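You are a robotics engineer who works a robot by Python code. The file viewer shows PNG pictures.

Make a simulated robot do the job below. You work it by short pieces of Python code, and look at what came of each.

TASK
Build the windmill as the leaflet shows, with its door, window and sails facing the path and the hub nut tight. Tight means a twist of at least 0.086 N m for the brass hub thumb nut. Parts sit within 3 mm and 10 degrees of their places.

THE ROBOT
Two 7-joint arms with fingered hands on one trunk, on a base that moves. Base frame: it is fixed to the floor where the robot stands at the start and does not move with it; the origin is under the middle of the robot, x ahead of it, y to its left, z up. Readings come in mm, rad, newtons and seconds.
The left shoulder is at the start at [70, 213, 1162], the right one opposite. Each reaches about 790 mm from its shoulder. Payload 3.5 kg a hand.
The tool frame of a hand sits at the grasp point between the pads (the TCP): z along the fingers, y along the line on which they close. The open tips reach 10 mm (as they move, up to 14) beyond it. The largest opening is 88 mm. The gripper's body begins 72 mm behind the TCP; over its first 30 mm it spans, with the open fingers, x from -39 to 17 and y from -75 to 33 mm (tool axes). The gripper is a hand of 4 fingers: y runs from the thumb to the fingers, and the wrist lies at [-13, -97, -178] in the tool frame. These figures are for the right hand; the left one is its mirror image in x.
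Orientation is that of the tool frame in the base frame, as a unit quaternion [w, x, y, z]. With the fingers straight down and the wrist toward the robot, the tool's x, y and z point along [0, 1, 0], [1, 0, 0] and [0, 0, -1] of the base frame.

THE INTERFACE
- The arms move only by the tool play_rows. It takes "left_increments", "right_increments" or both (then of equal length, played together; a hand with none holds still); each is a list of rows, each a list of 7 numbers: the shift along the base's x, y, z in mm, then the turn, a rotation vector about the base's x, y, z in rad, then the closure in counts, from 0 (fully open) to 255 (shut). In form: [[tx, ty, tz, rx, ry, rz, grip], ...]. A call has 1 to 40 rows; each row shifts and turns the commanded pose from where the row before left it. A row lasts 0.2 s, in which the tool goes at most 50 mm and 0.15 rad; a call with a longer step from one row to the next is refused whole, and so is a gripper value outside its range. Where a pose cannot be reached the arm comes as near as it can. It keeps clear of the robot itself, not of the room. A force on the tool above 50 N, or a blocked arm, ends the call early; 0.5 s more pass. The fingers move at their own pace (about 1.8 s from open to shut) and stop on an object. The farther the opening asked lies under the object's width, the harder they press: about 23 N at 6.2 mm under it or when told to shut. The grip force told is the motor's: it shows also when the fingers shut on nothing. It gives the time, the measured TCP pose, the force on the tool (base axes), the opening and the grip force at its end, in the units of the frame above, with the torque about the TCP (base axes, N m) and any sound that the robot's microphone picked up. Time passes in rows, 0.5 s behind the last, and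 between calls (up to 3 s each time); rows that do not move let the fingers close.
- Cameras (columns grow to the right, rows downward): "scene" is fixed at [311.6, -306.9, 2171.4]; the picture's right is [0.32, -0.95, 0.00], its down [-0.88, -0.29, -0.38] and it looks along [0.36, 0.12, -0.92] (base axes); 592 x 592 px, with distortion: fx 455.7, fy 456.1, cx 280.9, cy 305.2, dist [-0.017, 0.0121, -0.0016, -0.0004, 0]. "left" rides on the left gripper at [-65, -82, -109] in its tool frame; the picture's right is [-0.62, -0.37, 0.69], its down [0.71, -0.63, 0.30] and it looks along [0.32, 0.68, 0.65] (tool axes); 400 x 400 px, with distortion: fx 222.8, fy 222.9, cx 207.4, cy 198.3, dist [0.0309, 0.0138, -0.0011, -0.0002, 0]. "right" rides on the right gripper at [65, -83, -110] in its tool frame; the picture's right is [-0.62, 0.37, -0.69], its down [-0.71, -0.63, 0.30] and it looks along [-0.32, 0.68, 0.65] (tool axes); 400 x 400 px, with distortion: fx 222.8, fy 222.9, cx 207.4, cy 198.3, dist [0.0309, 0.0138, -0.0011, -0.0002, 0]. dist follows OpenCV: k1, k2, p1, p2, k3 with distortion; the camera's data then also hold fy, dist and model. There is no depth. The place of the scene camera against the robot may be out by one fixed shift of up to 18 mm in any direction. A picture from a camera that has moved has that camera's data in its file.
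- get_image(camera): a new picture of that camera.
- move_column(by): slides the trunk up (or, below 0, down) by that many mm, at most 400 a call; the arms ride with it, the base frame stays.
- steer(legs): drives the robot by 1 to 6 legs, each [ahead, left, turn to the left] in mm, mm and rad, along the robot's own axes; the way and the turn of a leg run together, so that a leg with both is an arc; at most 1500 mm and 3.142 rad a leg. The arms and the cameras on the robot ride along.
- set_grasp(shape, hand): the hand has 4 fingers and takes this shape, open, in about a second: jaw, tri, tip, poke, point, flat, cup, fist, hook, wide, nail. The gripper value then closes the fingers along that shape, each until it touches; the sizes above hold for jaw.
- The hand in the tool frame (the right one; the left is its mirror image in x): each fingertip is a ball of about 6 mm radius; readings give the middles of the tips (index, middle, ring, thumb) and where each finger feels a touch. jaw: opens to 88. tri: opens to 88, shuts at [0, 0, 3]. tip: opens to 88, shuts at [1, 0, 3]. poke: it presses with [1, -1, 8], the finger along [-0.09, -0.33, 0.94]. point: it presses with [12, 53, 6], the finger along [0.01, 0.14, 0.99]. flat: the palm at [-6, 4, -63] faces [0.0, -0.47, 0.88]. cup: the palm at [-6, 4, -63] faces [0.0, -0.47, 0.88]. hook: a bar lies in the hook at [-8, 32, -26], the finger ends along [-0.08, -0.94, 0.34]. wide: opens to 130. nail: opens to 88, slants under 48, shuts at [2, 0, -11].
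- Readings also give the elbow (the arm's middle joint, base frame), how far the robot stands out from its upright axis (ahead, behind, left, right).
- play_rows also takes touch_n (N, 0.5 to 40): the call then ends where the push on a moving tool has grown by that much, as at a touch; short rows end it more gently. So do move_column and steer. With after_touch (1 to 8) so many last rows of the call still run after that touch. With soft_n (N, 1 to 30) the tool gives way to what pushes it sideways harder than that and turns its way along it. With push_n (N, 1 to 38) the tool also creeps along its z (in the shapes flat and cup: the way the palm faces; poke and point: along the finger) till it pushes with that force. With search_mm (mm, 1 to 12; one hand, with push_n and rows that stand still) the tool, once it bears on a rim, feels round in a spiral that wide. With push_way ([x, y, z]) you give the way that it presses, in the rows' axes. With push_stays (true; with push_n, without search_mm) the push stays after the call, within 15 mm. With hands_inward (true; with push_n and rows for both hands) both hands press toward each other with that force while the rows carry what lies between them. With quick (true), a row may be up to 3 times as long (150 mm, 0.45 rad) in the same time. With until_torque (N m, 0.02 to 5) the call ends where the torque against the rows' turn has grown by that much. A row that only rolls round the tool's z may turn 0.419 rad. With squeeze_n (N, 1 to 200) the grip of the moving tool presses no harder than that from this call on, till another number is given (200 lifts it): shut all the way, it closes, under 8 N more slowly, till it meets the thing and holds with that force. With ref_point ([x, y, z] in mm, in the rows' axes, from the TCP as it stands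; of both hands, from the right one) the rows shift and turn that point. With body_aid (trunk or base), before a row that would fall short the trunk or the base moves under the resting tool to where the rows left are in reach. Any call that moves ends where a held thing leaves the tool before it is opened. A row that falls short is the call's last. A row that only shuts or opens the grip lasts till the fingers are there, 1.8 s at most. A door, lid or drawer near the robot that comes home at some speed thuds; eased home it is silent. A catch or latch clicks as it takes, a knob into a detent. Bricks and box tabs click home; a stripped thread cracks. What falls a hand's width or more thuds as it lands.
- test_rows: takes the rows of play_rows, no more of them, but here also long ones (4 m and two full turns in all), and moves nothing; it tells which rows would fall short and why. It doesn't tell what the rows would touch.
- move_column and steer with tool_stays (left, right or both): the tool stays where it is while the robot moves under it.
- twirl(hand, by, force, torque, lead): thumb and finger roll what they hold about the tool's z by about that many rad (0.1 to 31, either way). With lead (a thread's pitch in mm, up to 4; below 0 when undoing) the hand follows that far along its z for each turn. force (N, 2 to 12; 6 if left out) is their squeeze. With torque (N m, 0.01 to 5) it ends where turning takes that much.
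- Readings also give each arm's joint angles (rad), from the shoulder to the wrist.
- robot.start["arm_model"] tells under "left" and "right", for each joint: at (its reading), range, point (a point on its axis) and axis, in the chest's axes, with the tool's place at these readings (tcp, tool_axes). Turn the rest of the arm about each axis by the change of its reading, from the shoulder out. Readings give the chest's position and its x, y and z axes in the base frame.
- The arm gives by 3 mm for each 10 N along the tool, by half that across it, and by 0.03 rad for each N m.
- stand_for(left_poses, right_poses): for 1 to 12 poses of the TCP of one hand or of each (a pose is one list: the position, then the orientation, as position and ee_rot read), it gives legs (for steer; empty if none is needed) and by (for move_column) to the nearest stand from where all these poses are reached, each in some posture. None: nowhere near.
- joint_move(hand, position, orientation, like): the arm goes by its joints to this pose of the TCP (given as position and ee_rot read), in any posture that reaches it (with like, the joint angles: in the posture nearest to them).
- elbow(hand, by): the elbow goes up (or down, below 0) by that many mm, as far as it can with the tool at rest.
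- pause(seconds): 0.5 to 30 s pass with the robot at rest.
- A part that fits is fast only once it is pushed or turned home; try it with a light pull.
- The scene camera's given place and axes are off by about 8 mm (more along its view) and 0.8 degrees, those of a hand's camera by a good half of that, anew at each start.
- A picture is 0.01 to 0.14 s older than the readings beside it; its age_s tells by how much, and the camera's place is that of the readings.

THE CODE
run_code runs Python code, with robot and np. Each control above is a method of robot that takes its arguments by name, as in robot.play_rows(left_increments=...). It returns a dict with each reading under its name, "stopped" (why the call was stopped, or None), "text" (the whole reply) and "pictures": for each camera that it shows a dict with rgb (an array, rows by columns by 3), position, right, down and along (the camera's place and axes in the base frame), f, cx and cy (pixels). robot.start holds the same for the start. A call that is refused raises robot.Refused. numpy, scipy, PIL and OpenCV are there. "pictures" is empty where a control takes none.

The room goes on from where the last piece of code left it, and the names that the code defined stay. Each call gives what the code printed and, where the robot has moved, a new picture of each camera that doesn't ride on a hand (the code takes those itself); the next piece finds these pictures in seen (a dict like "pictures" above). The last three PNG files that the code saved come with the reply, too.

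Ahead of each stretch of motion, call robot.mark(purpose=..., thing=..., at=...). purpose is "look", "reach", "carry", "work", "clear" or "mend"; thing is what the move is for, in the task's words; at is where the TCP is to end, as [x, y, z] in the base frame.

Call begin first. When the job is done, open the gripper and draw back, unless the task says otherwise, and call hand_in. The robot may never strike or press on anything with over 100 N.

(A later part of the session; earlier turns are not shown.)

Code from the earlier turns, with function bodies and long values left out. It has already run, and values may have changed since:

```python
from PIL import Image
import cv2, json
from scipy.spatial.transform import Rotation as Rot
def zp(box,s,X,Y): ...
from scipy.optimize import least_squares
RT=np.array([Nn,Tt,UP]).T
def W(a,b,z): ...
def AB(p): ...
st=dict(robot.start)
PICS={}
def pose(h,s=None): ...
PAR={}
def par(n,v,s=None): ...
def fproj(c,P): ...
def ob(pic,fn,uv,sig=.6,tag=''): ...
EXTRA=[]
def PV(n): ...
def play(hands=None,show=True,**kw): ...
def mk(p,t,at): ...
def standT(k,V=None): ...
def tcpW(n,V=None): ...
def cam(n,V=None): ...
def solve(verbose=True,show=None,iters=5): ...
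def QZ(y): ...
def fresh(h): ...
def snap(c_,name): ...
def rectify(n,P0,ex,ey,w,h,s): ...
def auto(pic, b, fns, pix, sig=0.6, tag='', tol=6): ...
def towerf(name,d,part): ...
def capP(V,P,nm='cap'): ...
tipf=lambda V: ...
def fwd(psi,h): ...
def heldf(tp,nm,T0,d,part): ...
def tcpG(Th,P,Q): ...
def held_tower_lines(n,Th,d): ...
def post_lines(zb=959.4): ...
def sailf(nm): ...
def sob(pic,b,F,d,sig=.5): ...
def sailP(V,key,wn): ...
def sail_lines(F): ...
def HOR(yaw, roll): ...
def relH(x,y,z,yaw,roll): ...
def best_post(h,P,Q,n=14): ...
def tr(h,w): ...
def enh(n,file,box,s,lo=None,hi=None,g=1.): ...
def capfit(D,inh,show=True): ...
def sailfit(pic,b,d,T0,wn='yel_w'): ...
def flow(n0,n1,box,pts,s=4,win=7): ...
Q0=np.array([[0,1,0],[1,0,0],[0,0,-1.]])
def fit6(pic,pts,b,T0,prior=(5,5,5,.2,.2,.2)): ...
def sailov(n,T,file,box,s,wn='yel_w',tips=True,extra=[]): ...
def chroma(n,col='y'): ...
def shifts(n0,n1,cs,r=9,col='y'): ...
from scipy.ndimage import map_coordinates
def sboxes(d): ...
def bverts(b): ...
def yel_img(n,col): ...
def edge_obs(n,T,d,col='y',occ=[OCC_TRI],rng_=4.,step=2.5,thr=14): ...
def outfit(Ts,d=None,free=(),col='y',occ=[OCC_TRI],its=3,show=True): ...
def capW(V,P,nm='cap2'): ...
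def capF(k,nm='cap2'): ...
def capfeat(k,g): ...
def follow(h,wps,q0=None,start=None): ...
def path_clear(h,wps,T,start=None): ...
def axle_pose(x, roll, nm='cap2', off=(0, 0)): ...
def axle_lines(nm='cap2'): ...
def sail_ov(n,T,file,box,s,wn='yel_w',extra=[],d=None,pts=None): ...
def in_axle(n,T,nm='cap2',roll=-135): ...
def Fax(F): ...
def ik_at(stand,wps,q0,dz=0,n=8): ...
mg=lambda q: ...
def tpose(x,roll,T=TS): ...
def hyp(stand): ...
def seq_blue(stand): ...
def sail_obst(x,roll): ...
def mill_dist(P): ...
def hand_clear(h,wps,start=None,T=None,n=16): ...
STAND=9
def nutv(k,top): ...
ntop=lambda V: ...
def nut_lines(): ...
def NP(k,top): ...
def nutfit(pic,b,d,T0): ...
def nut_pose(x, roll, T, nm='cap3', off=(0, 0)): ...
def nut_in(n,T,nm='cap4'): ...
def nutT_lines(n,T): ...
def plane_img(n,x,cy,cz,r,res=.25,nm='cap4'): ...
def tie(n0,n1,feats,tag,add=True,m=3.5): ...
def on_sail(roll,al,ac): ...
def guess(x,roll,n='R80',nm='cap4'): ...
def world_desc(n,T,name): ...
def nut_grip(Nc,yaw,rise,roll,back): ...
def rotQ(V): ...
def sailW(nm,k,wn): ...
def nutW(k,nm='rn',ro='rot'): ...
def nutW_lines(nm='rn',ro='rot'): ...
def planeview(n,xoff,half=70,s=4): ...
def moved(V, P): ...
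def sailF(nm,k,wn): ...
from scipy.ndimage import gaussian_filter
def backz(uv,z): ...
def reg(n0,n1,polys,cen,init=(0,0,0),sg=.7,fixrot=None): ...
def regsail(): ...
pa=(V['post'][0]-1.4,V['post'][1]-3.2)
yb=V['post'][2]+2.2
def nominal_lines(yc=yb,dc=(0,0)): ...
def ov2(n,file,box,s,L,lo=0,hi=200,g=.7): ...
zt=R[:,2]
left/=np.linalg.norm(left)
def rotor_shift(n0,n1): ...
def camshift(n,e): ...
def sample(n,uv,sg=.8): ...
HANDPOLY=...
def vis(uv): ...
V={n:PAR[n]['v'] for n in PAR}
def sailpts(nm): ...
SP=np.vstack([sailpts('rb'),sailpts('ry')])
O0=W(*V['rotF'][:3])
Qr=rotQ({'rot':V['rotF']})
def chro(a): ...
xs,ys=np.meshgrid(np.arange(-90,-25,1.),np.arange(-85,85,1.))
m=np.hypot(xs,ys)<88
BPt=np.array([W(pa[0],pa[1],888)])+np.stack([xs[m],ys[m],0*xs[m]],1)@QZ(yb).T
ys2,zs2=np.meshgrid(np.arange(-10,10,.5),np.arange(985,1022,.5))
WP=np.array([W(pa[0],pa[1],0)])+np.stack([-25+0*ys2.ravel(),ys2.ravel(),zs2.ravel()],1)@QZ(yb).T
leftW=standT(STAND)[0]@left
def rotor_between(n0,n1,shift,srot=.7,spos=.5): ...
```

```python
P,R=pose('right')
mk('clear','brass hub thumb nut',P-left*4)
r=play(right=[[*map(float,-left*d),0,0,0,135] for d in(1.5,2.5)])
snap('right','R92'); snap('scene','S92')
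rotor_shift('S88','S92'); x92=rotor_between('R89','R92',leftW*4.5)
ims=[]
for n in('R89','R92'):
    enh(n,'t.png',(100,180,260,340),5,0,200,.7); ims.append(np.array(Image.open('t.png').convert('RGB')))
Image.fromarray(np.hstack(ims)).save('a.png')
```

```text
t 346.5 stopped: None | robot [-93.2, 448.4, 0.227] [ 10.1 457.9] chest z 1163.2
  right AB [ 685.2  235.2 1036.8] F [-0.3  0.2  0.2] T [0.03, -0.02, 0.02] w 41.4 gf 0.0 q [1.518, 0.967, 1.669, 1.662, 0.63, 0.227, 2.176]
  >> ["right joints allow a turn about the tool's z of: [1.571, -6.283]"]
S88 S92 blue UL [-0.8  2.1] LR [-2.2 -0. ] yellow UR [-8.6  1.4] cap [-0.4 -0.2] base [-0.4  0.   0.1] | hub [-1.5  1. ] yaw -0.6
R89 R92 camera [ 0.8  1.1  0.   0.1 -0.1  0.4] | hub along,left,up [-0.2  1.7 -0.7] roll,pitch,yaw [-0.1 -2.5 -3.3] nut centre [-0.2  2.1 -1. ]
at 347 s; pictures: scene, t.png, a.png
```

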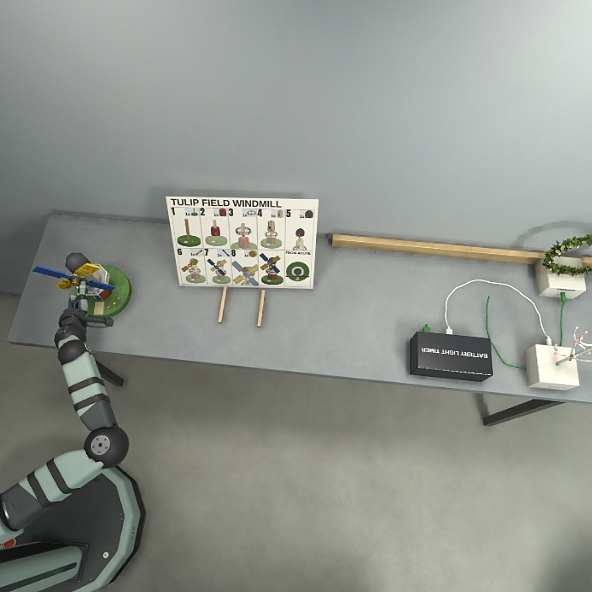

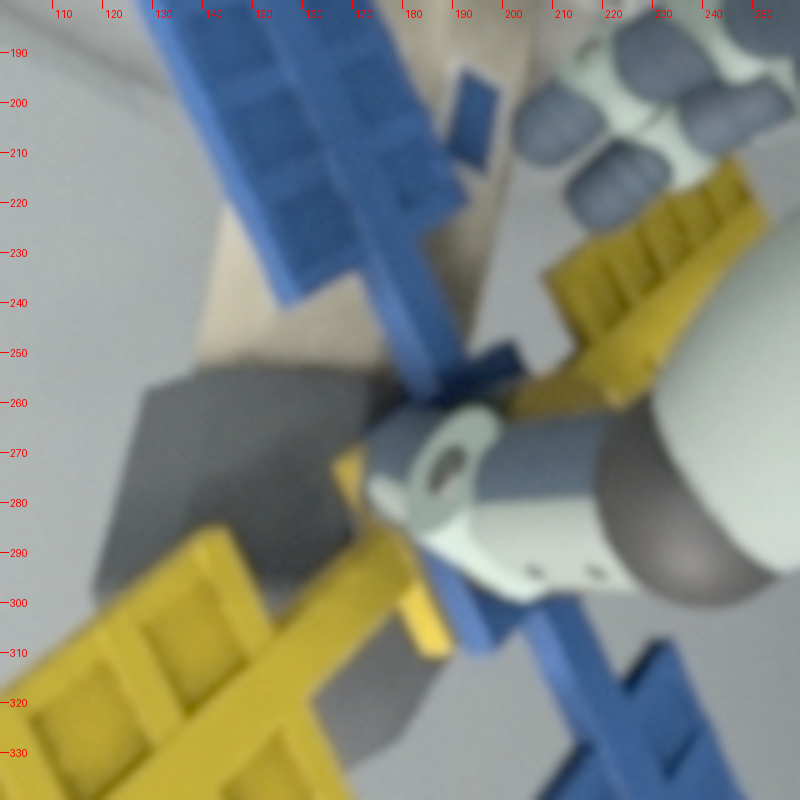

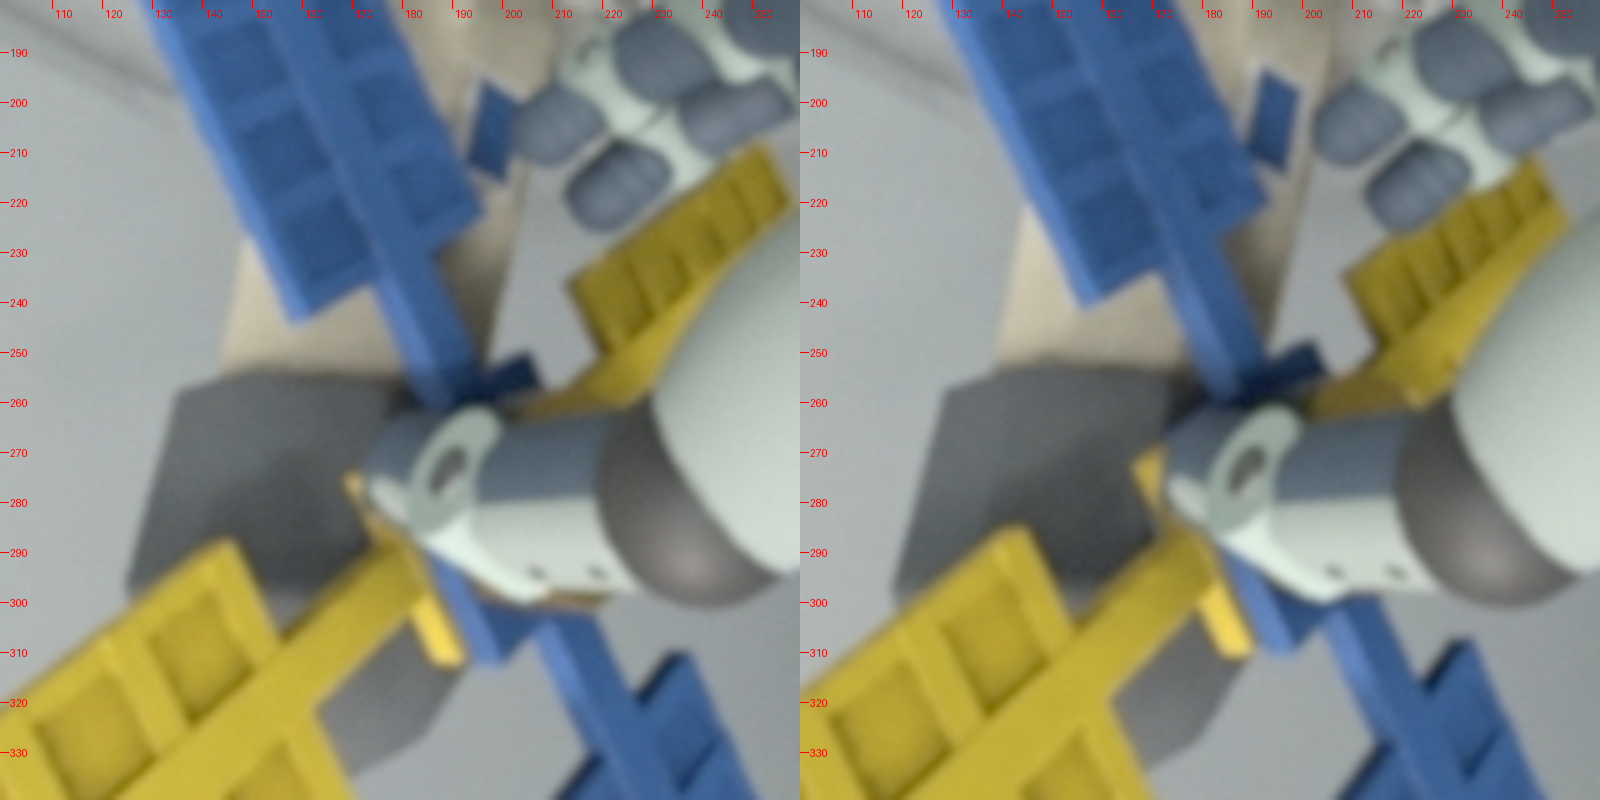

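```python
enh('R92','a.png',(105,35,275,205),6,0,220,.7)
enh('R92','b.png',(100,180,280,400),5,0,200,.7)
V={n:PAR[n]['v'] for n in PAR}
Qg=Qr@Rot.from_rotvec(np.radians(x92[3:])).as_matrix(); Og=O0+Qr@x92[:3]
axg=Qg[:,0]; par('rotG',[*AB(Og),np.degrees(np.arctan2((RT.T@axg)[1],(RT.T@axg)[0])),np.degrees(np.arcsin(axg[2]))],[20,20,20,10,10]); par('rollG',[-.6],[10])
print(PAR['rotG']['v'])
def sailG(nm,k,wn,ro='rotG',rl='rollG'):
    def f(V):
        s=V[nm]; P=sailP(V,k,wn)-[0,0,6]; return W(*V[ro][:3])+rotQ({'rot':V[ro]})@(s[:3]+Rot.from_rotvec(np.radians([0,s[4],s[5]])).as_matrix()@HOR(0,s[3]+V[rl][0])@Q0@P)
    return f
V={n:PAR[n]['v'] for n in PAR}; c=cam('R92')
for nm,wn in(('rb','blu_w'),('ry','yel_w')):
    for kind in('hub','in','out'):
        for sx in(1,-1):
            for sy in(1,-1):
                uv=fproj(c,sailG(nm,(kind,sx,sy),wn)(V)); print(nm,kind,sx,sy,((uv-(105,35)+.5)*6).round(),((uv-(100,180)+.5)*5).round())
for k in ('path FL','path FR','path NL','path NR','tulipL','tulipR'): print(k,((fproj(c,moved(V,RT@V[k]))-(105,35)+.5)*6).round())
```

```text
[ 695.1  248.7 1061.     5.8    3.2]
rb hub 1 1 [ 585. 1280.] [513. 342.]
rb hub 1 -1 [ 694. 1514.] [603. 537.]
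rb hub -1 1 [ 435. 1399.] [387. 440.]
rb hub -1 -1 [ 560. 1671.] [491. 667.]
rb in 1 1 [ 532. 1126.] [468. 213.]
rb in 1 -1 [ 770. 1641.] [666. 643.]
rb in -1 1 [ 326. 1247.] [297. 314.]
rb in -1 -1 [ 613. 1870.] [535. 833.]
rb out 1 1 [300. 628.] [ 275. -202.]
rb out 1 -1 [1003. 2153.] [ 861. 1069.]
rb out -1 1 [ 43. 647.] [  61. -186.]
rb out -1 -1 [ 896. 2513.] [ 772. 1369.]
ry hub 1 1 [ 395. 1432.] [354. 469.]
ry hub 1 -1 [ 568. 1293.] [498. 352.]
ry hub -1 1 [ 503. 1666.] [444. 663.]
ry hub -1 -1 [ 659. 1492.] [574. 518.]
ry in 1 1 [ 232. 1513.] [218. 536.]
ry in 1 -1 [ 636. 1202.] [555. 276.]
ry in -1 1 [ 385. 1844.] [346. 812.]
ry in -1 -1 [ 741. 1433.] [643. 469.]
ry out 1 1 [-820. 2340.] [-659. 1225.]
ry out 1 -1 [ 846. 1041.] [730. 142.]
ry out -1 1 [-561. 2995.] [-442. 1771.]
ry out -1 -1 [ 926. 1221.] [797. 293.]
path FL [720. 526.]
path FR [617. 427.]
path NL [914. 398.]
path NR [812. 275.]
tulipL [847. 721.]
tulipR [372. 290.]
at 347 s; pictures: a.png, b.png
```

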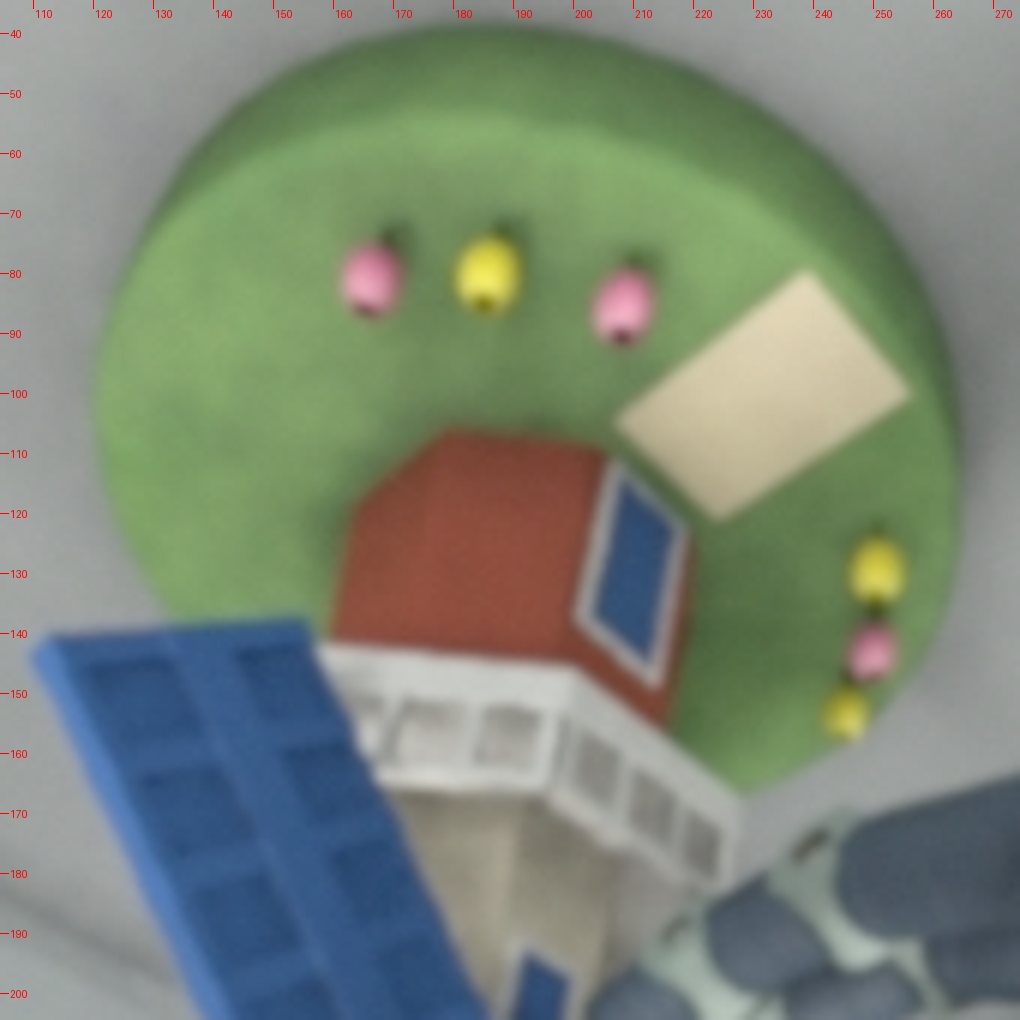

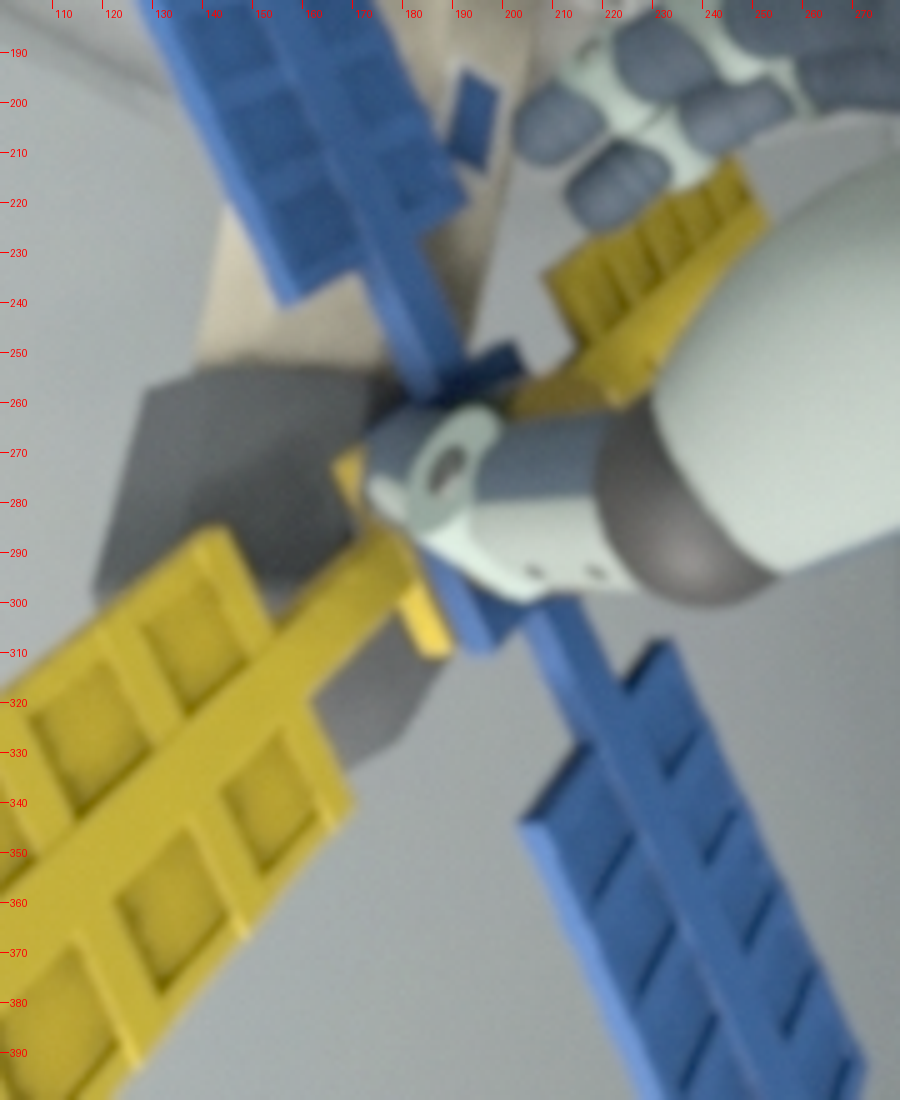

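```python
b1=((105,35,275,205),6); b2=((100,180,280,400),5)
for k,p in (('path FL',(719,523)),('path FR',(613,424)),('path NL',(913,393)),('path NR',(808,268)),('tulipL',(847,714)),('tulipR',(372,281))):
    ob('R92',lambda V,k=k:moved(V,RT@V[k]),zp(*b1,*p),.6,'g '+k)
for nm,wn,k,b,p in [('rb','blu_w',('hub',1,1),b2,(515,340)),('rb','blu_w',('hub',-1,-1),b2,(494,656)),('rb','blu_w',('in',1,1),b2,(469,203)),('rb','blu_w',('in',1,-1),b2,(671,637)),('rb','blu_w',('in',-1,1),b2,(298,305)),('rb','blu_w',('in',-1,-1),b2,(538,821)),
   ('rb','blu_w',('out',1,1),b1,(305,617)),('rb','blu_w',('out',-1,1),b1,(50,634)),('rb','blu_w',('out',1,-1),b2,(868,1062)),
   ('ry','yel_w',('in',1,1),b2,(224,525)),('ry','yel_w',('in',-1,1),b2,(356,801)),('ry','yel_w',('hub',-1,1),b2,(452,655)),('ry','yel_w',('in',1,-1),b2,(553,270)),('ry','yel_w',('out',1,-1),b2,(733,145))]:
    ob('R92',sailG(nm,k,wn),zp(*b,*p),.6 if k!=('out',1,-1) else 1.2,'g '+nm+str(k))
EXTRA.append(lambda V:(V['bmv']-np.array([-1.5,-3.2,2.2]))/np.array([.3,.3,.25]))
solve(show=['bmv','rotF','rotG','rollG','p_R92','post'])
def report(ro):
    V={n:PAR[n]['v'] for n in PAR}
    pa=np.array([V['post'][0]+V['bmv'][0],V['post'][1]+V['bmv'][1]]); yb=V['post'][2]+V['bmv'][2]
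    Qb=QZ(yb); Qx=rotQ({'rot':V[ro]}); O_=W(*V[ro][:3]); nom=W(*pa,V['cap4'][2]+V['cg'][2])
    print(ro,'yaw off %.1f droop %.1f'%(V[ro][3]-yb,V[ro][4]))
    for nm,x,z in(('nut',-54.2,0),('blue',-44.6,0),('yellow',-38.6,0),('cap foot',0,-15.9),('cap middle',0,6)):
        q=Qb.T@(O_+Qx@np.array([x+47.6,0,z])-nom)-np.array([x,0,z]); print('  ',nm,q.round(1),np.linalg.norm(q).round(1))
report('rotF'); report('rotG')
V={n:PAR[n]['v'] for n in PAR}; p92,R92=tcpW('R92'); Ng=W(*V['rotG'][:3])+rotQ({'rot':V['rotG']})@np.array([-.55,0,0])
Nt=R92.T@(Ng-p92); print('nut back face in tool',Nt.round(1))
TIPS=dict(idx=(6.8,27.6,3.4),mid=(-7,26.5,4.1),thumb=(0,-27,2.2))
P,R=pose('right')
for k,t in TIPS.items(): q=R@(np.array(t)-Nt); print(k,'along %.1f left %.1f up %.1f'%(q@zt,q@left,q[2]))
print([PICS[n]['tips'].round(1).tolist() for n in('R88','R89','R90','R92')])
```

```text
bmv [-1.5 -3.2  2.3] sd [0.3 0.3 0.2]
rotF [ 695.7  247.  1061.6    9.2    0.7] sd [1.1 0.8 0.7 0.6 0.6]
rotG [ 694.7  248.9 1060.2    5.6    3.7] sd [1.1 0.9 0.7 0.7 0.7]
rollG [-0.8] sd [0.3]
p_R92 [ 0.03  0.01 -0.01] [-0.   0.3  0.3] sd [0.11 0.11 0.11] [0.5 0.6 0.6]
post [742.1 258.4   4.6] sd [0.6 0.6 0.3]
rms 0.63 worst [('L9', 'gal3 top1', [-0.2, 1.6]), ('R81', "ry('in', -1, -1)", [2.4, 0.1]), ('R80', 'rn(1, 1)', [0.4, 1.4]), ('R15', 'post top0', [-0.7, -0.9]), ('L9', 'gal3 top4', [-1.2, -0.7])]
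rotF yaw off 2.4 droop 0.7
   nut [ 2.2 -3.1 -0.5] 3.8
   blue [ 2.1 -2.7 -0.4] 3.4
   yellow [ 2.1 -2.4 -0.3] 3.2
   cap foot [ 2.3 -0.8  0.1] 2.4
   cap middle [ 2.  -0.8  0.1] 2.2
rotG yaw off -1.2 droop 3.7
   nut [ 1.3 -0.6 -2.3] 2.7
   blue [ 1.3 -0.8 -1.6] 2.3
   yellow [ 1.3 -1.  -1.3] 2.0
   cap foot [ 2.2 -1.8  1.3] 3.1
   cap middle [ 0.8 -1.8  1.2] 2.3
nut back face in tool [-19.2 -16.2  11.2]
idx along -7.8 left -6.4 up -50.7
mid along -7.1 left 5.8 up -44.2
thumb along -9.0 left -21.9 up 2.1
[[[7.0, 27.1, 4.3], [-6.9, 26.4, 4.0], [-21.0, -4.3, -46.9], [0.1, -28.7, 1.8]], [[7.0, 27.1, 4.3], [-6.9, 26.4, 4.0], [-21.0, -4.3, -46.9], [0.1, -28.7, 1.8]], [[7.0, 27.1, 4.3], [-6.9, 26.4, 4.0], [-21.0, -4.3, -46.9], [-0.2, -27.5, 3.5]], [[7.0, 27.1, 4.3], [-6.9, 26.4, 4.0], [-21.0, -4.3, -46.9], [-0.2, -27.5, 3.5]]]
at 347 s; pictures: none, as the robot has not moved
```

```python
P,R=pose('right'); up_=np.array([0,0,1.])
steps=[(0.5,7),(2,11),(5,7.5),(2.4,3),(0,2),(.3,1.7),(.4,1.3)]
rows=[[*map(float,left*a+up_*b),0,0,0,135] for a,b in steps]; tot=np.sum(steps,0); print(tot)
mk('mend','cap, nodding forward under the hub nut',P+left*tot[0]+up_*tot[1])
r=play(right=rows,touch_n=3)
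snap('right','R93'); snap('scene','S93')
rotor_shift('S88','S93')
ov2('R93','a.png',(110,150,290,330),5,nominal_lines()[4:9])
enh('R93','b.png',(0,0,400,400),2.5,0,220,.7)
```

```text
[10.6 33.5]
t 348.9 stopped: None | robot [-93.2, 448.4, 0.227] [ 10.1 457.9] chest z 1163.2
  right AB [ 683.4  246.5 1071.3] F [-0.1 -0.1 -0.5] T [0.0, 0.0, -0.04] w 41.4 gf 0.1 q [1.597, 0.942, 1.688, 1.672, 0.723, 0.227, 2.241]
  >> ["right joints allow a turn about the tool's z of: [1.571, -5.76]"]
S88 S93 blue UL [4.2 3.6] LR [-4.4  0.3] yellow UR [-3.4  2. ] cap [ 0.7 -0.8] base [-0.3  0.   0.3] | hub [-0.1  2. ] yaw -3.9
at 349 s; pictures: scene, a.png, b.png
```

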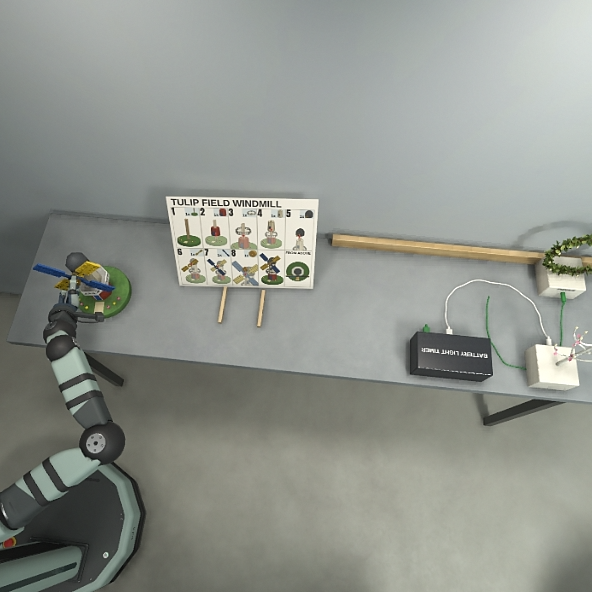

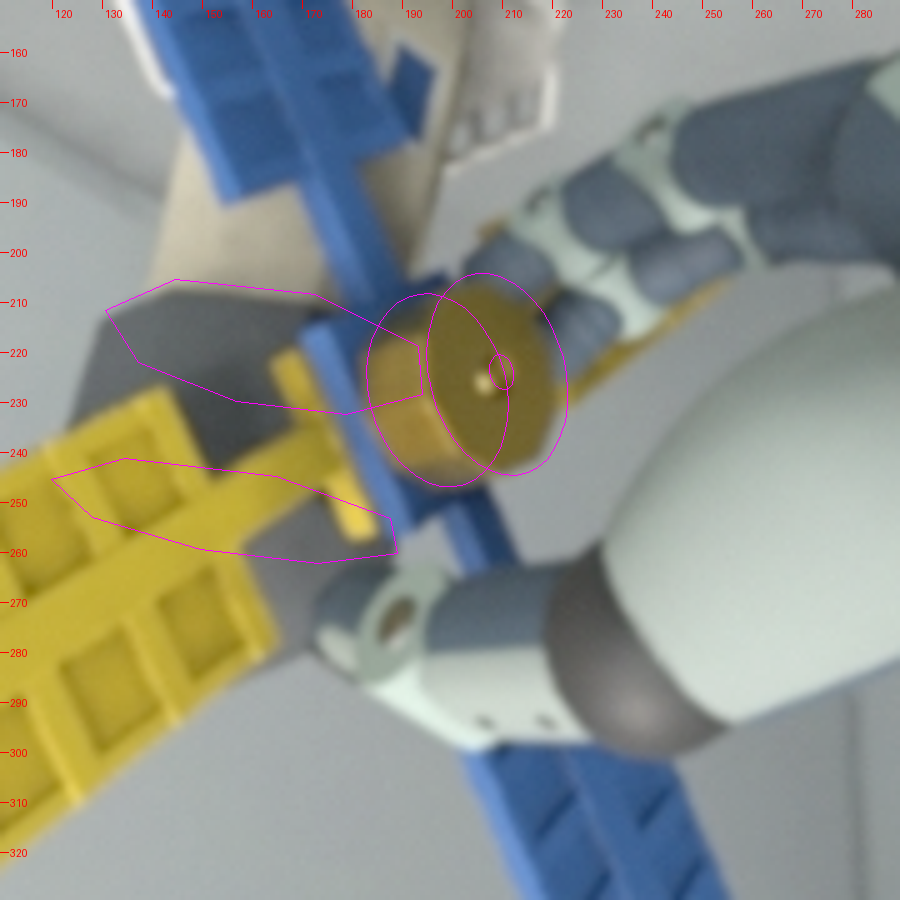

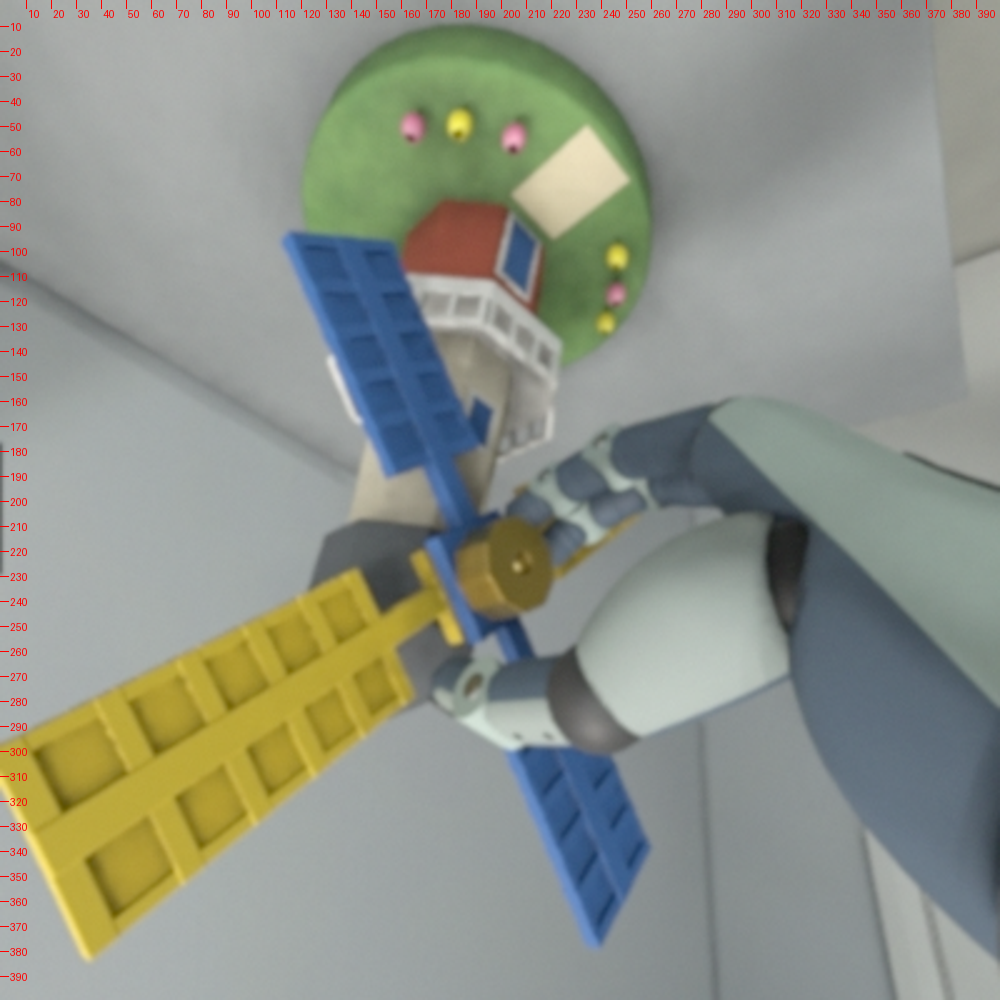

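```python
zh=zt.copy(); zh[2]=0; zh/=np.linalg.norm(zh)
rows=[[*map(float,-zh*a+left*b+up_*c_),0,0,0,135] for a,b,c_ in[(.6,.2,.7),(1.2,.3,.1),(1.2,.3,0)]]
r=play(right=rows,touch_n=3)
snap('right','R94'); snap('scene','S94')
rotor_shift('S88','S94'); rotor_shift('S93','S94')
ov2('R94','a.png',(110,150,290,330),5,nominal_lines()[4:9])
```

```text
t 349.9 stopped: None | robot [-93.2, 448.4, 0.227] [ 10.1 457.9] chest z 1163.2
  right AB [ 679.4  247.4 1070.8] F [ 0.3 -0.6 -0.3] T [0.0, -0.01, 0.01] w 41.4 gf 0.0 q [1.597, 0.951, 1.689, 1.689, 0.724, 0.234, 2.248]
   right_touch [[6.8, 21.4, 2.8], None, None, None]
  >> ['right_touch: [[6.8, 21.4, 2.8], -, -, -]', "right joints allow a turn about the tool's z of: [1.571, -5.76]"]
S88 S94 blue UL [4.2 3.5] LR [-4.4  0.3] yellow UR [-2.9  1.8] cap [ 0.7 -0.8] base [-0.3  0.   0.2] | hub [-0.1  1.9] yaw -3.9
S93 S94 blue UL [-0. -0.] LR [0.  0.1] yellow UR [0.4 0.1] cap [-0. -0.] base [-0.  0. -0.] | hub [-0.  0.] yaw 0.0
at 350 s; pictures: scene, a.png
```

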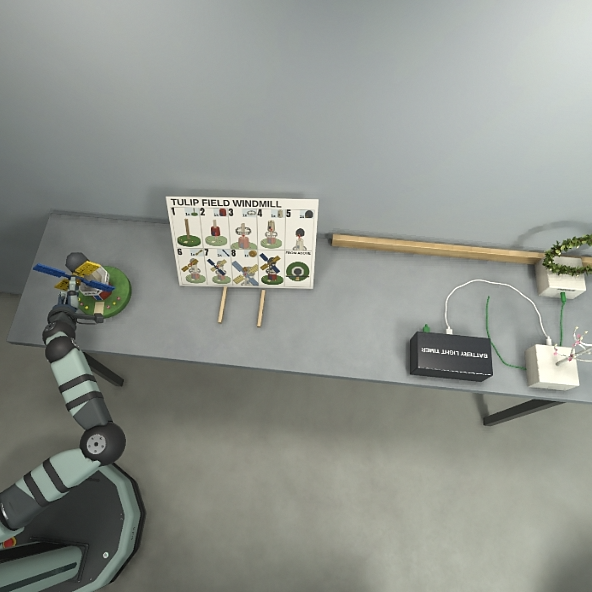

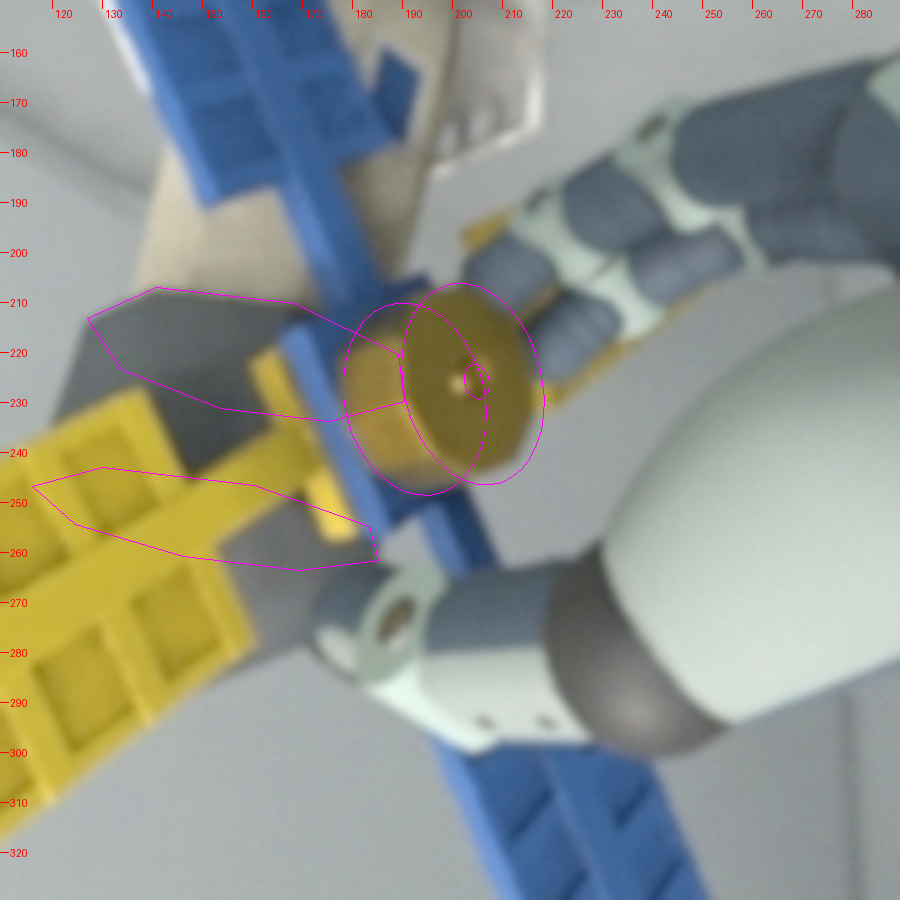

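```python
rows=[[*map(float,-zh*a+left*b+up_*c_),0,0,0,135] for a,b,c_ in[(-1.8,-.3,-.7),(-1.9,0,0),(0,.2,1.6),(0,.3,1.6),(1.,.2,0),(1.2,.2,0),(1.,.1,0)]]
r=play(right=rows,touch_n=3)
snap('right','R95'); snap('scene','S95')
rotor_shift('S88','S95'); rotor_shift('S94','S95')
ov2('R95','a.png',(110,150,290,330),5,nominal_lines()[4:9])
```

```text
t 351.6 stopped: None | robot [-93.2, 448.4, 0.227] [ 10.1 457.9] chest z 1163.2
  right AB [ 680.6  245.  1073.5] F [ 0.8  0.8 -1.6] T [0.01, 0.0, -0.01] w 42.2 gf 0.0 q [1.606, 0.948, 1.688, 1.686, 0.731, 0.23, 2.251]
   right_touch [[5.5, 22.0, 2.8], None, None, None]
  >> ['right_touch: [[5.5, 22.0, 2.8], -, -, -]', "right joints allow a turn about the tool's z of: [1.571, -5.76]"]
S88 S95 blue UL [5.8 4.9] LR [-5.1  0.6] yellow UR [-0.2  3. ] cap [ 0.7 -0.2] base [-0.4 -0.   0.3] | hub [0.3 2.8] yaw -5.0
S94 S95 blue UL [1.3 0.8] LR [-0.4 -0.1] yellow UR [2.7 1.3] cap [0.1 0.6] base [-0.1 -0.1  0.1] | hub [0.4 0.3] yaw -0.8
at 352 s; pictures: scene, a.png
```

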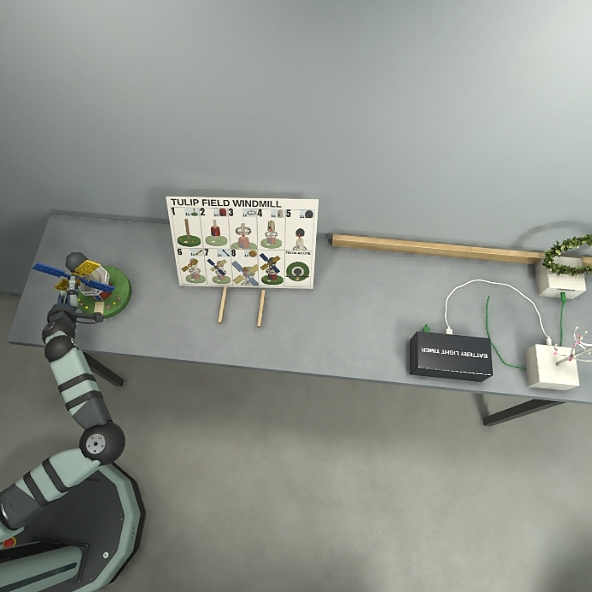

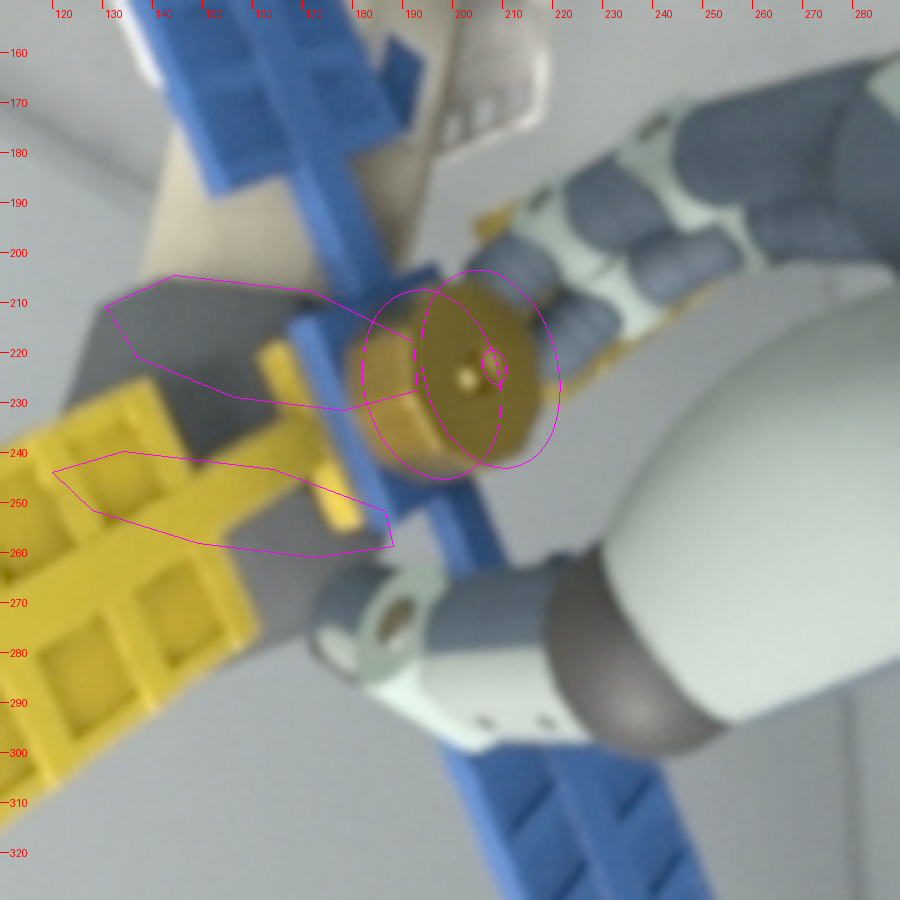

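```python
P,R=pose('right')
rows=[[*map(float,-zh*a+left*b+up_*c_),0,0,0,135] for a,b,c_ in[(.4,0,-1.3),(.5,0,-1.4),(.6,0,-1.5),(3,0,-2.5),(10,0,-1)]]
rows+=[[*map(float,-zh*a+up_*c_),0,0,0,g] for a,c_,g in[(20,-1,135),(26,-2,90),(24,-2,40),(14,-1,0),(5,0,0)]]
Pe=P+np.sum(np.array(rows)[:,:3],0)
print(robot.test_rows(right_increments=rows)['text'][:200])
mk('clear','brass hub thumb nut',Pe)
r=play(right=rows)
snap('right','R96'); snap('scene','S96')
rotor_shift('S88','S96'); rotor_shift('S93','S96')
ov2('R96','a.png',(70,70,220,310),5,nominal_lines())
enh('R96','b.png',(55,150,205,320),6,0,220,.7)
ov2('S96','c.png',(55,245,135,325),12,nominal_lines(),hi=230,g=.8)
```

```text
every row is in reach
right fingertips at the last pose, as now bent (base frame): [[513.0, 360.0, 1033.0], [509.0, 373.0, 1038.0], [461.0, 353.0, 1072.0], [518.0, 346.0, 1086.0]]
t 354.2 stopped: None | robot [-93.2, 448.4, 0.227] [ 10.1 457.9] chest z 1162.8
  right AB [ 577.4  229.1 1060. ] F [-0.3 -0.1 -0.7] T [-0.04, 0.04, -0.02] w 81.2 gf 0.0 q [1.571, 1.244, 1.709, 2.138, 0.747, 0.333, 2.374]
  >> ["right joints allow a turn about the tool's z of: [1.222, -1.396]"]
S88 S96 blue UL [2.7 3.6] LR [-4.6  0.1] yellow UR [-3.9  1.7] cap [-0.2 -0.6] base [-0.   0.   0.1] | hub [-0.9  1.8] yaw -3.3
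S93 S96 blue UL [-1.6 -0.5] LR [-0.2 -0. ] yellow UR [-0.5 -0.1] cap [-0.9  0.2] base [ 0.3 -0.  -0.2] | hub [-0.9 -0.3] yaw 0.6
at 354 s; pictures: scene, a.png, b.png, c.png
```

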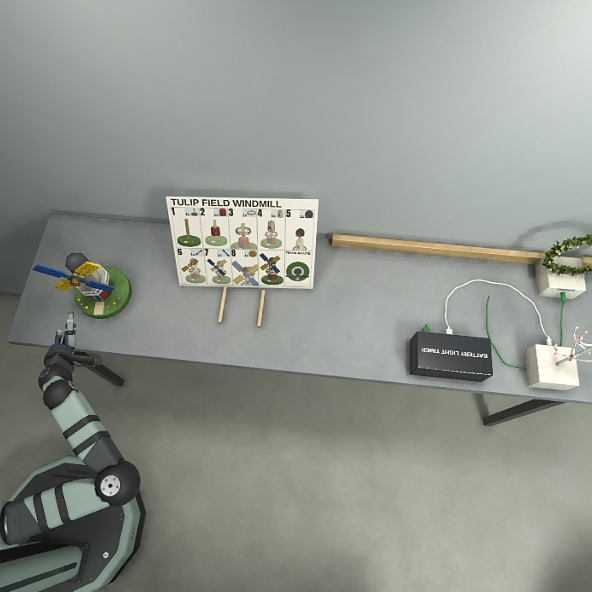

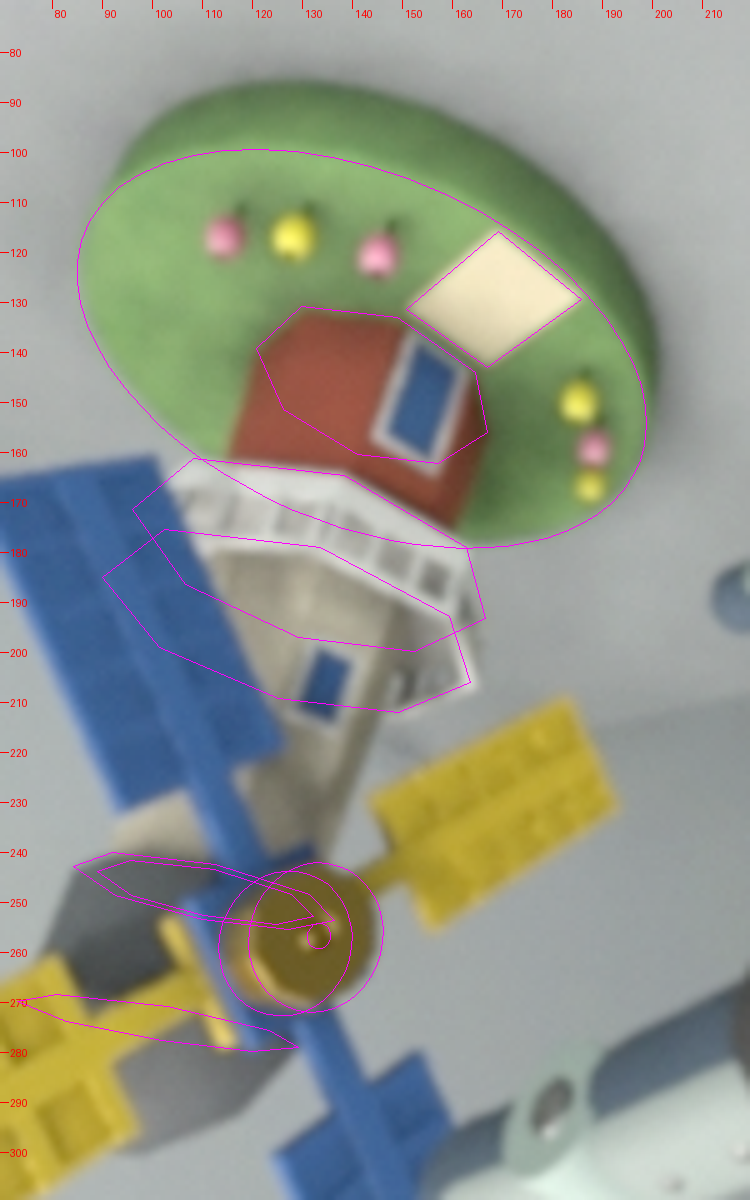

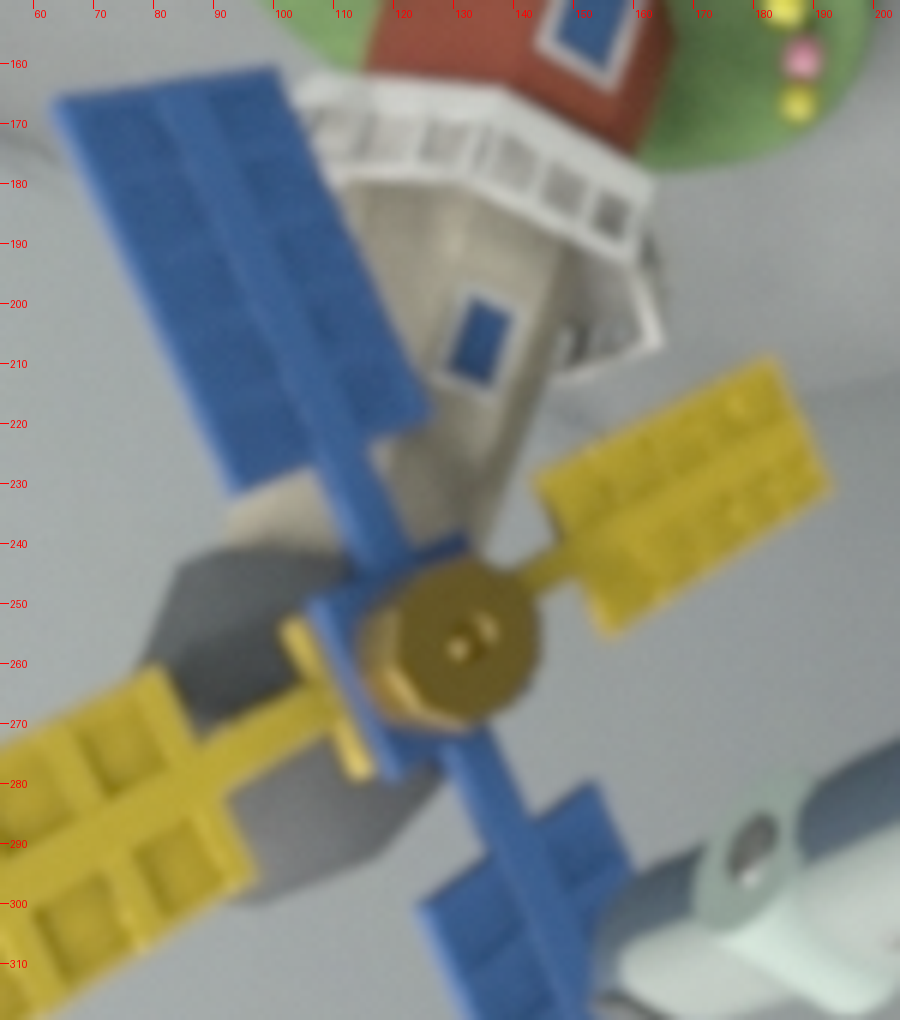

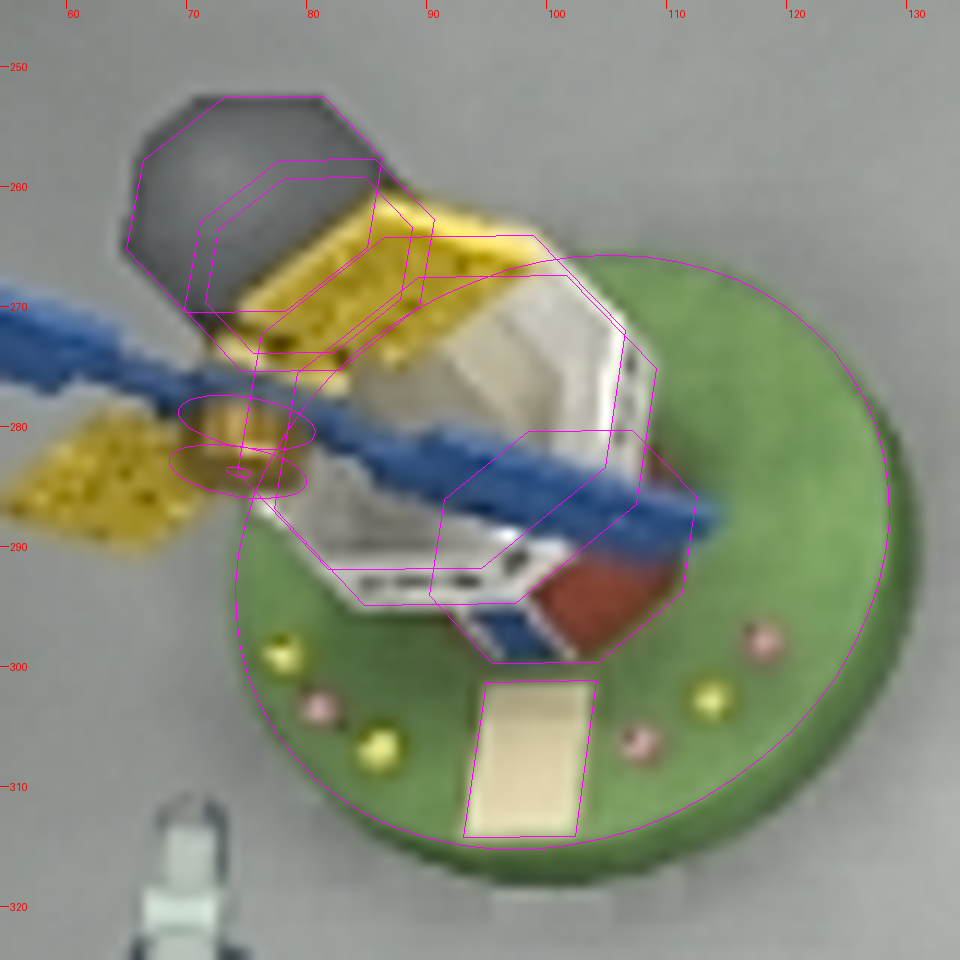

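```python
snap('scene','S97')
rotor_shift('S96','S97')
A=np.asarray(PICS['S0']['rgb']).astype(np.uint8)[170:440]; B=np.asarray(PICS['S97']['rgb']).astype(np.uint8)[170:440]
Image.fromarray(cv2.resize(np.vstack([A,B]),None,fx=2,fy=2,interpolation=cv2.INTER_CUBIC)).save('a.png')
enh('S97','b.png',(160,190,325,295),7,0,255,1.)
print(st['left_gripper_width'],st['right_gripper_width'],st['right_contact_force'],st['left_contact_force'])
```

```text
S96 S97 blue UL [0. 0.] LR [-0. -0.] yellow UR [0. 0.] cap [0. 0.] base [-0.  0.  0.] | hub [-0.  0.] yaw -0.0
67.7 81.2 [-0.3, -0.2, -0.7] [0.2, 0.0, 0.0]
at 354 s; pictures: a.png, b.png
```

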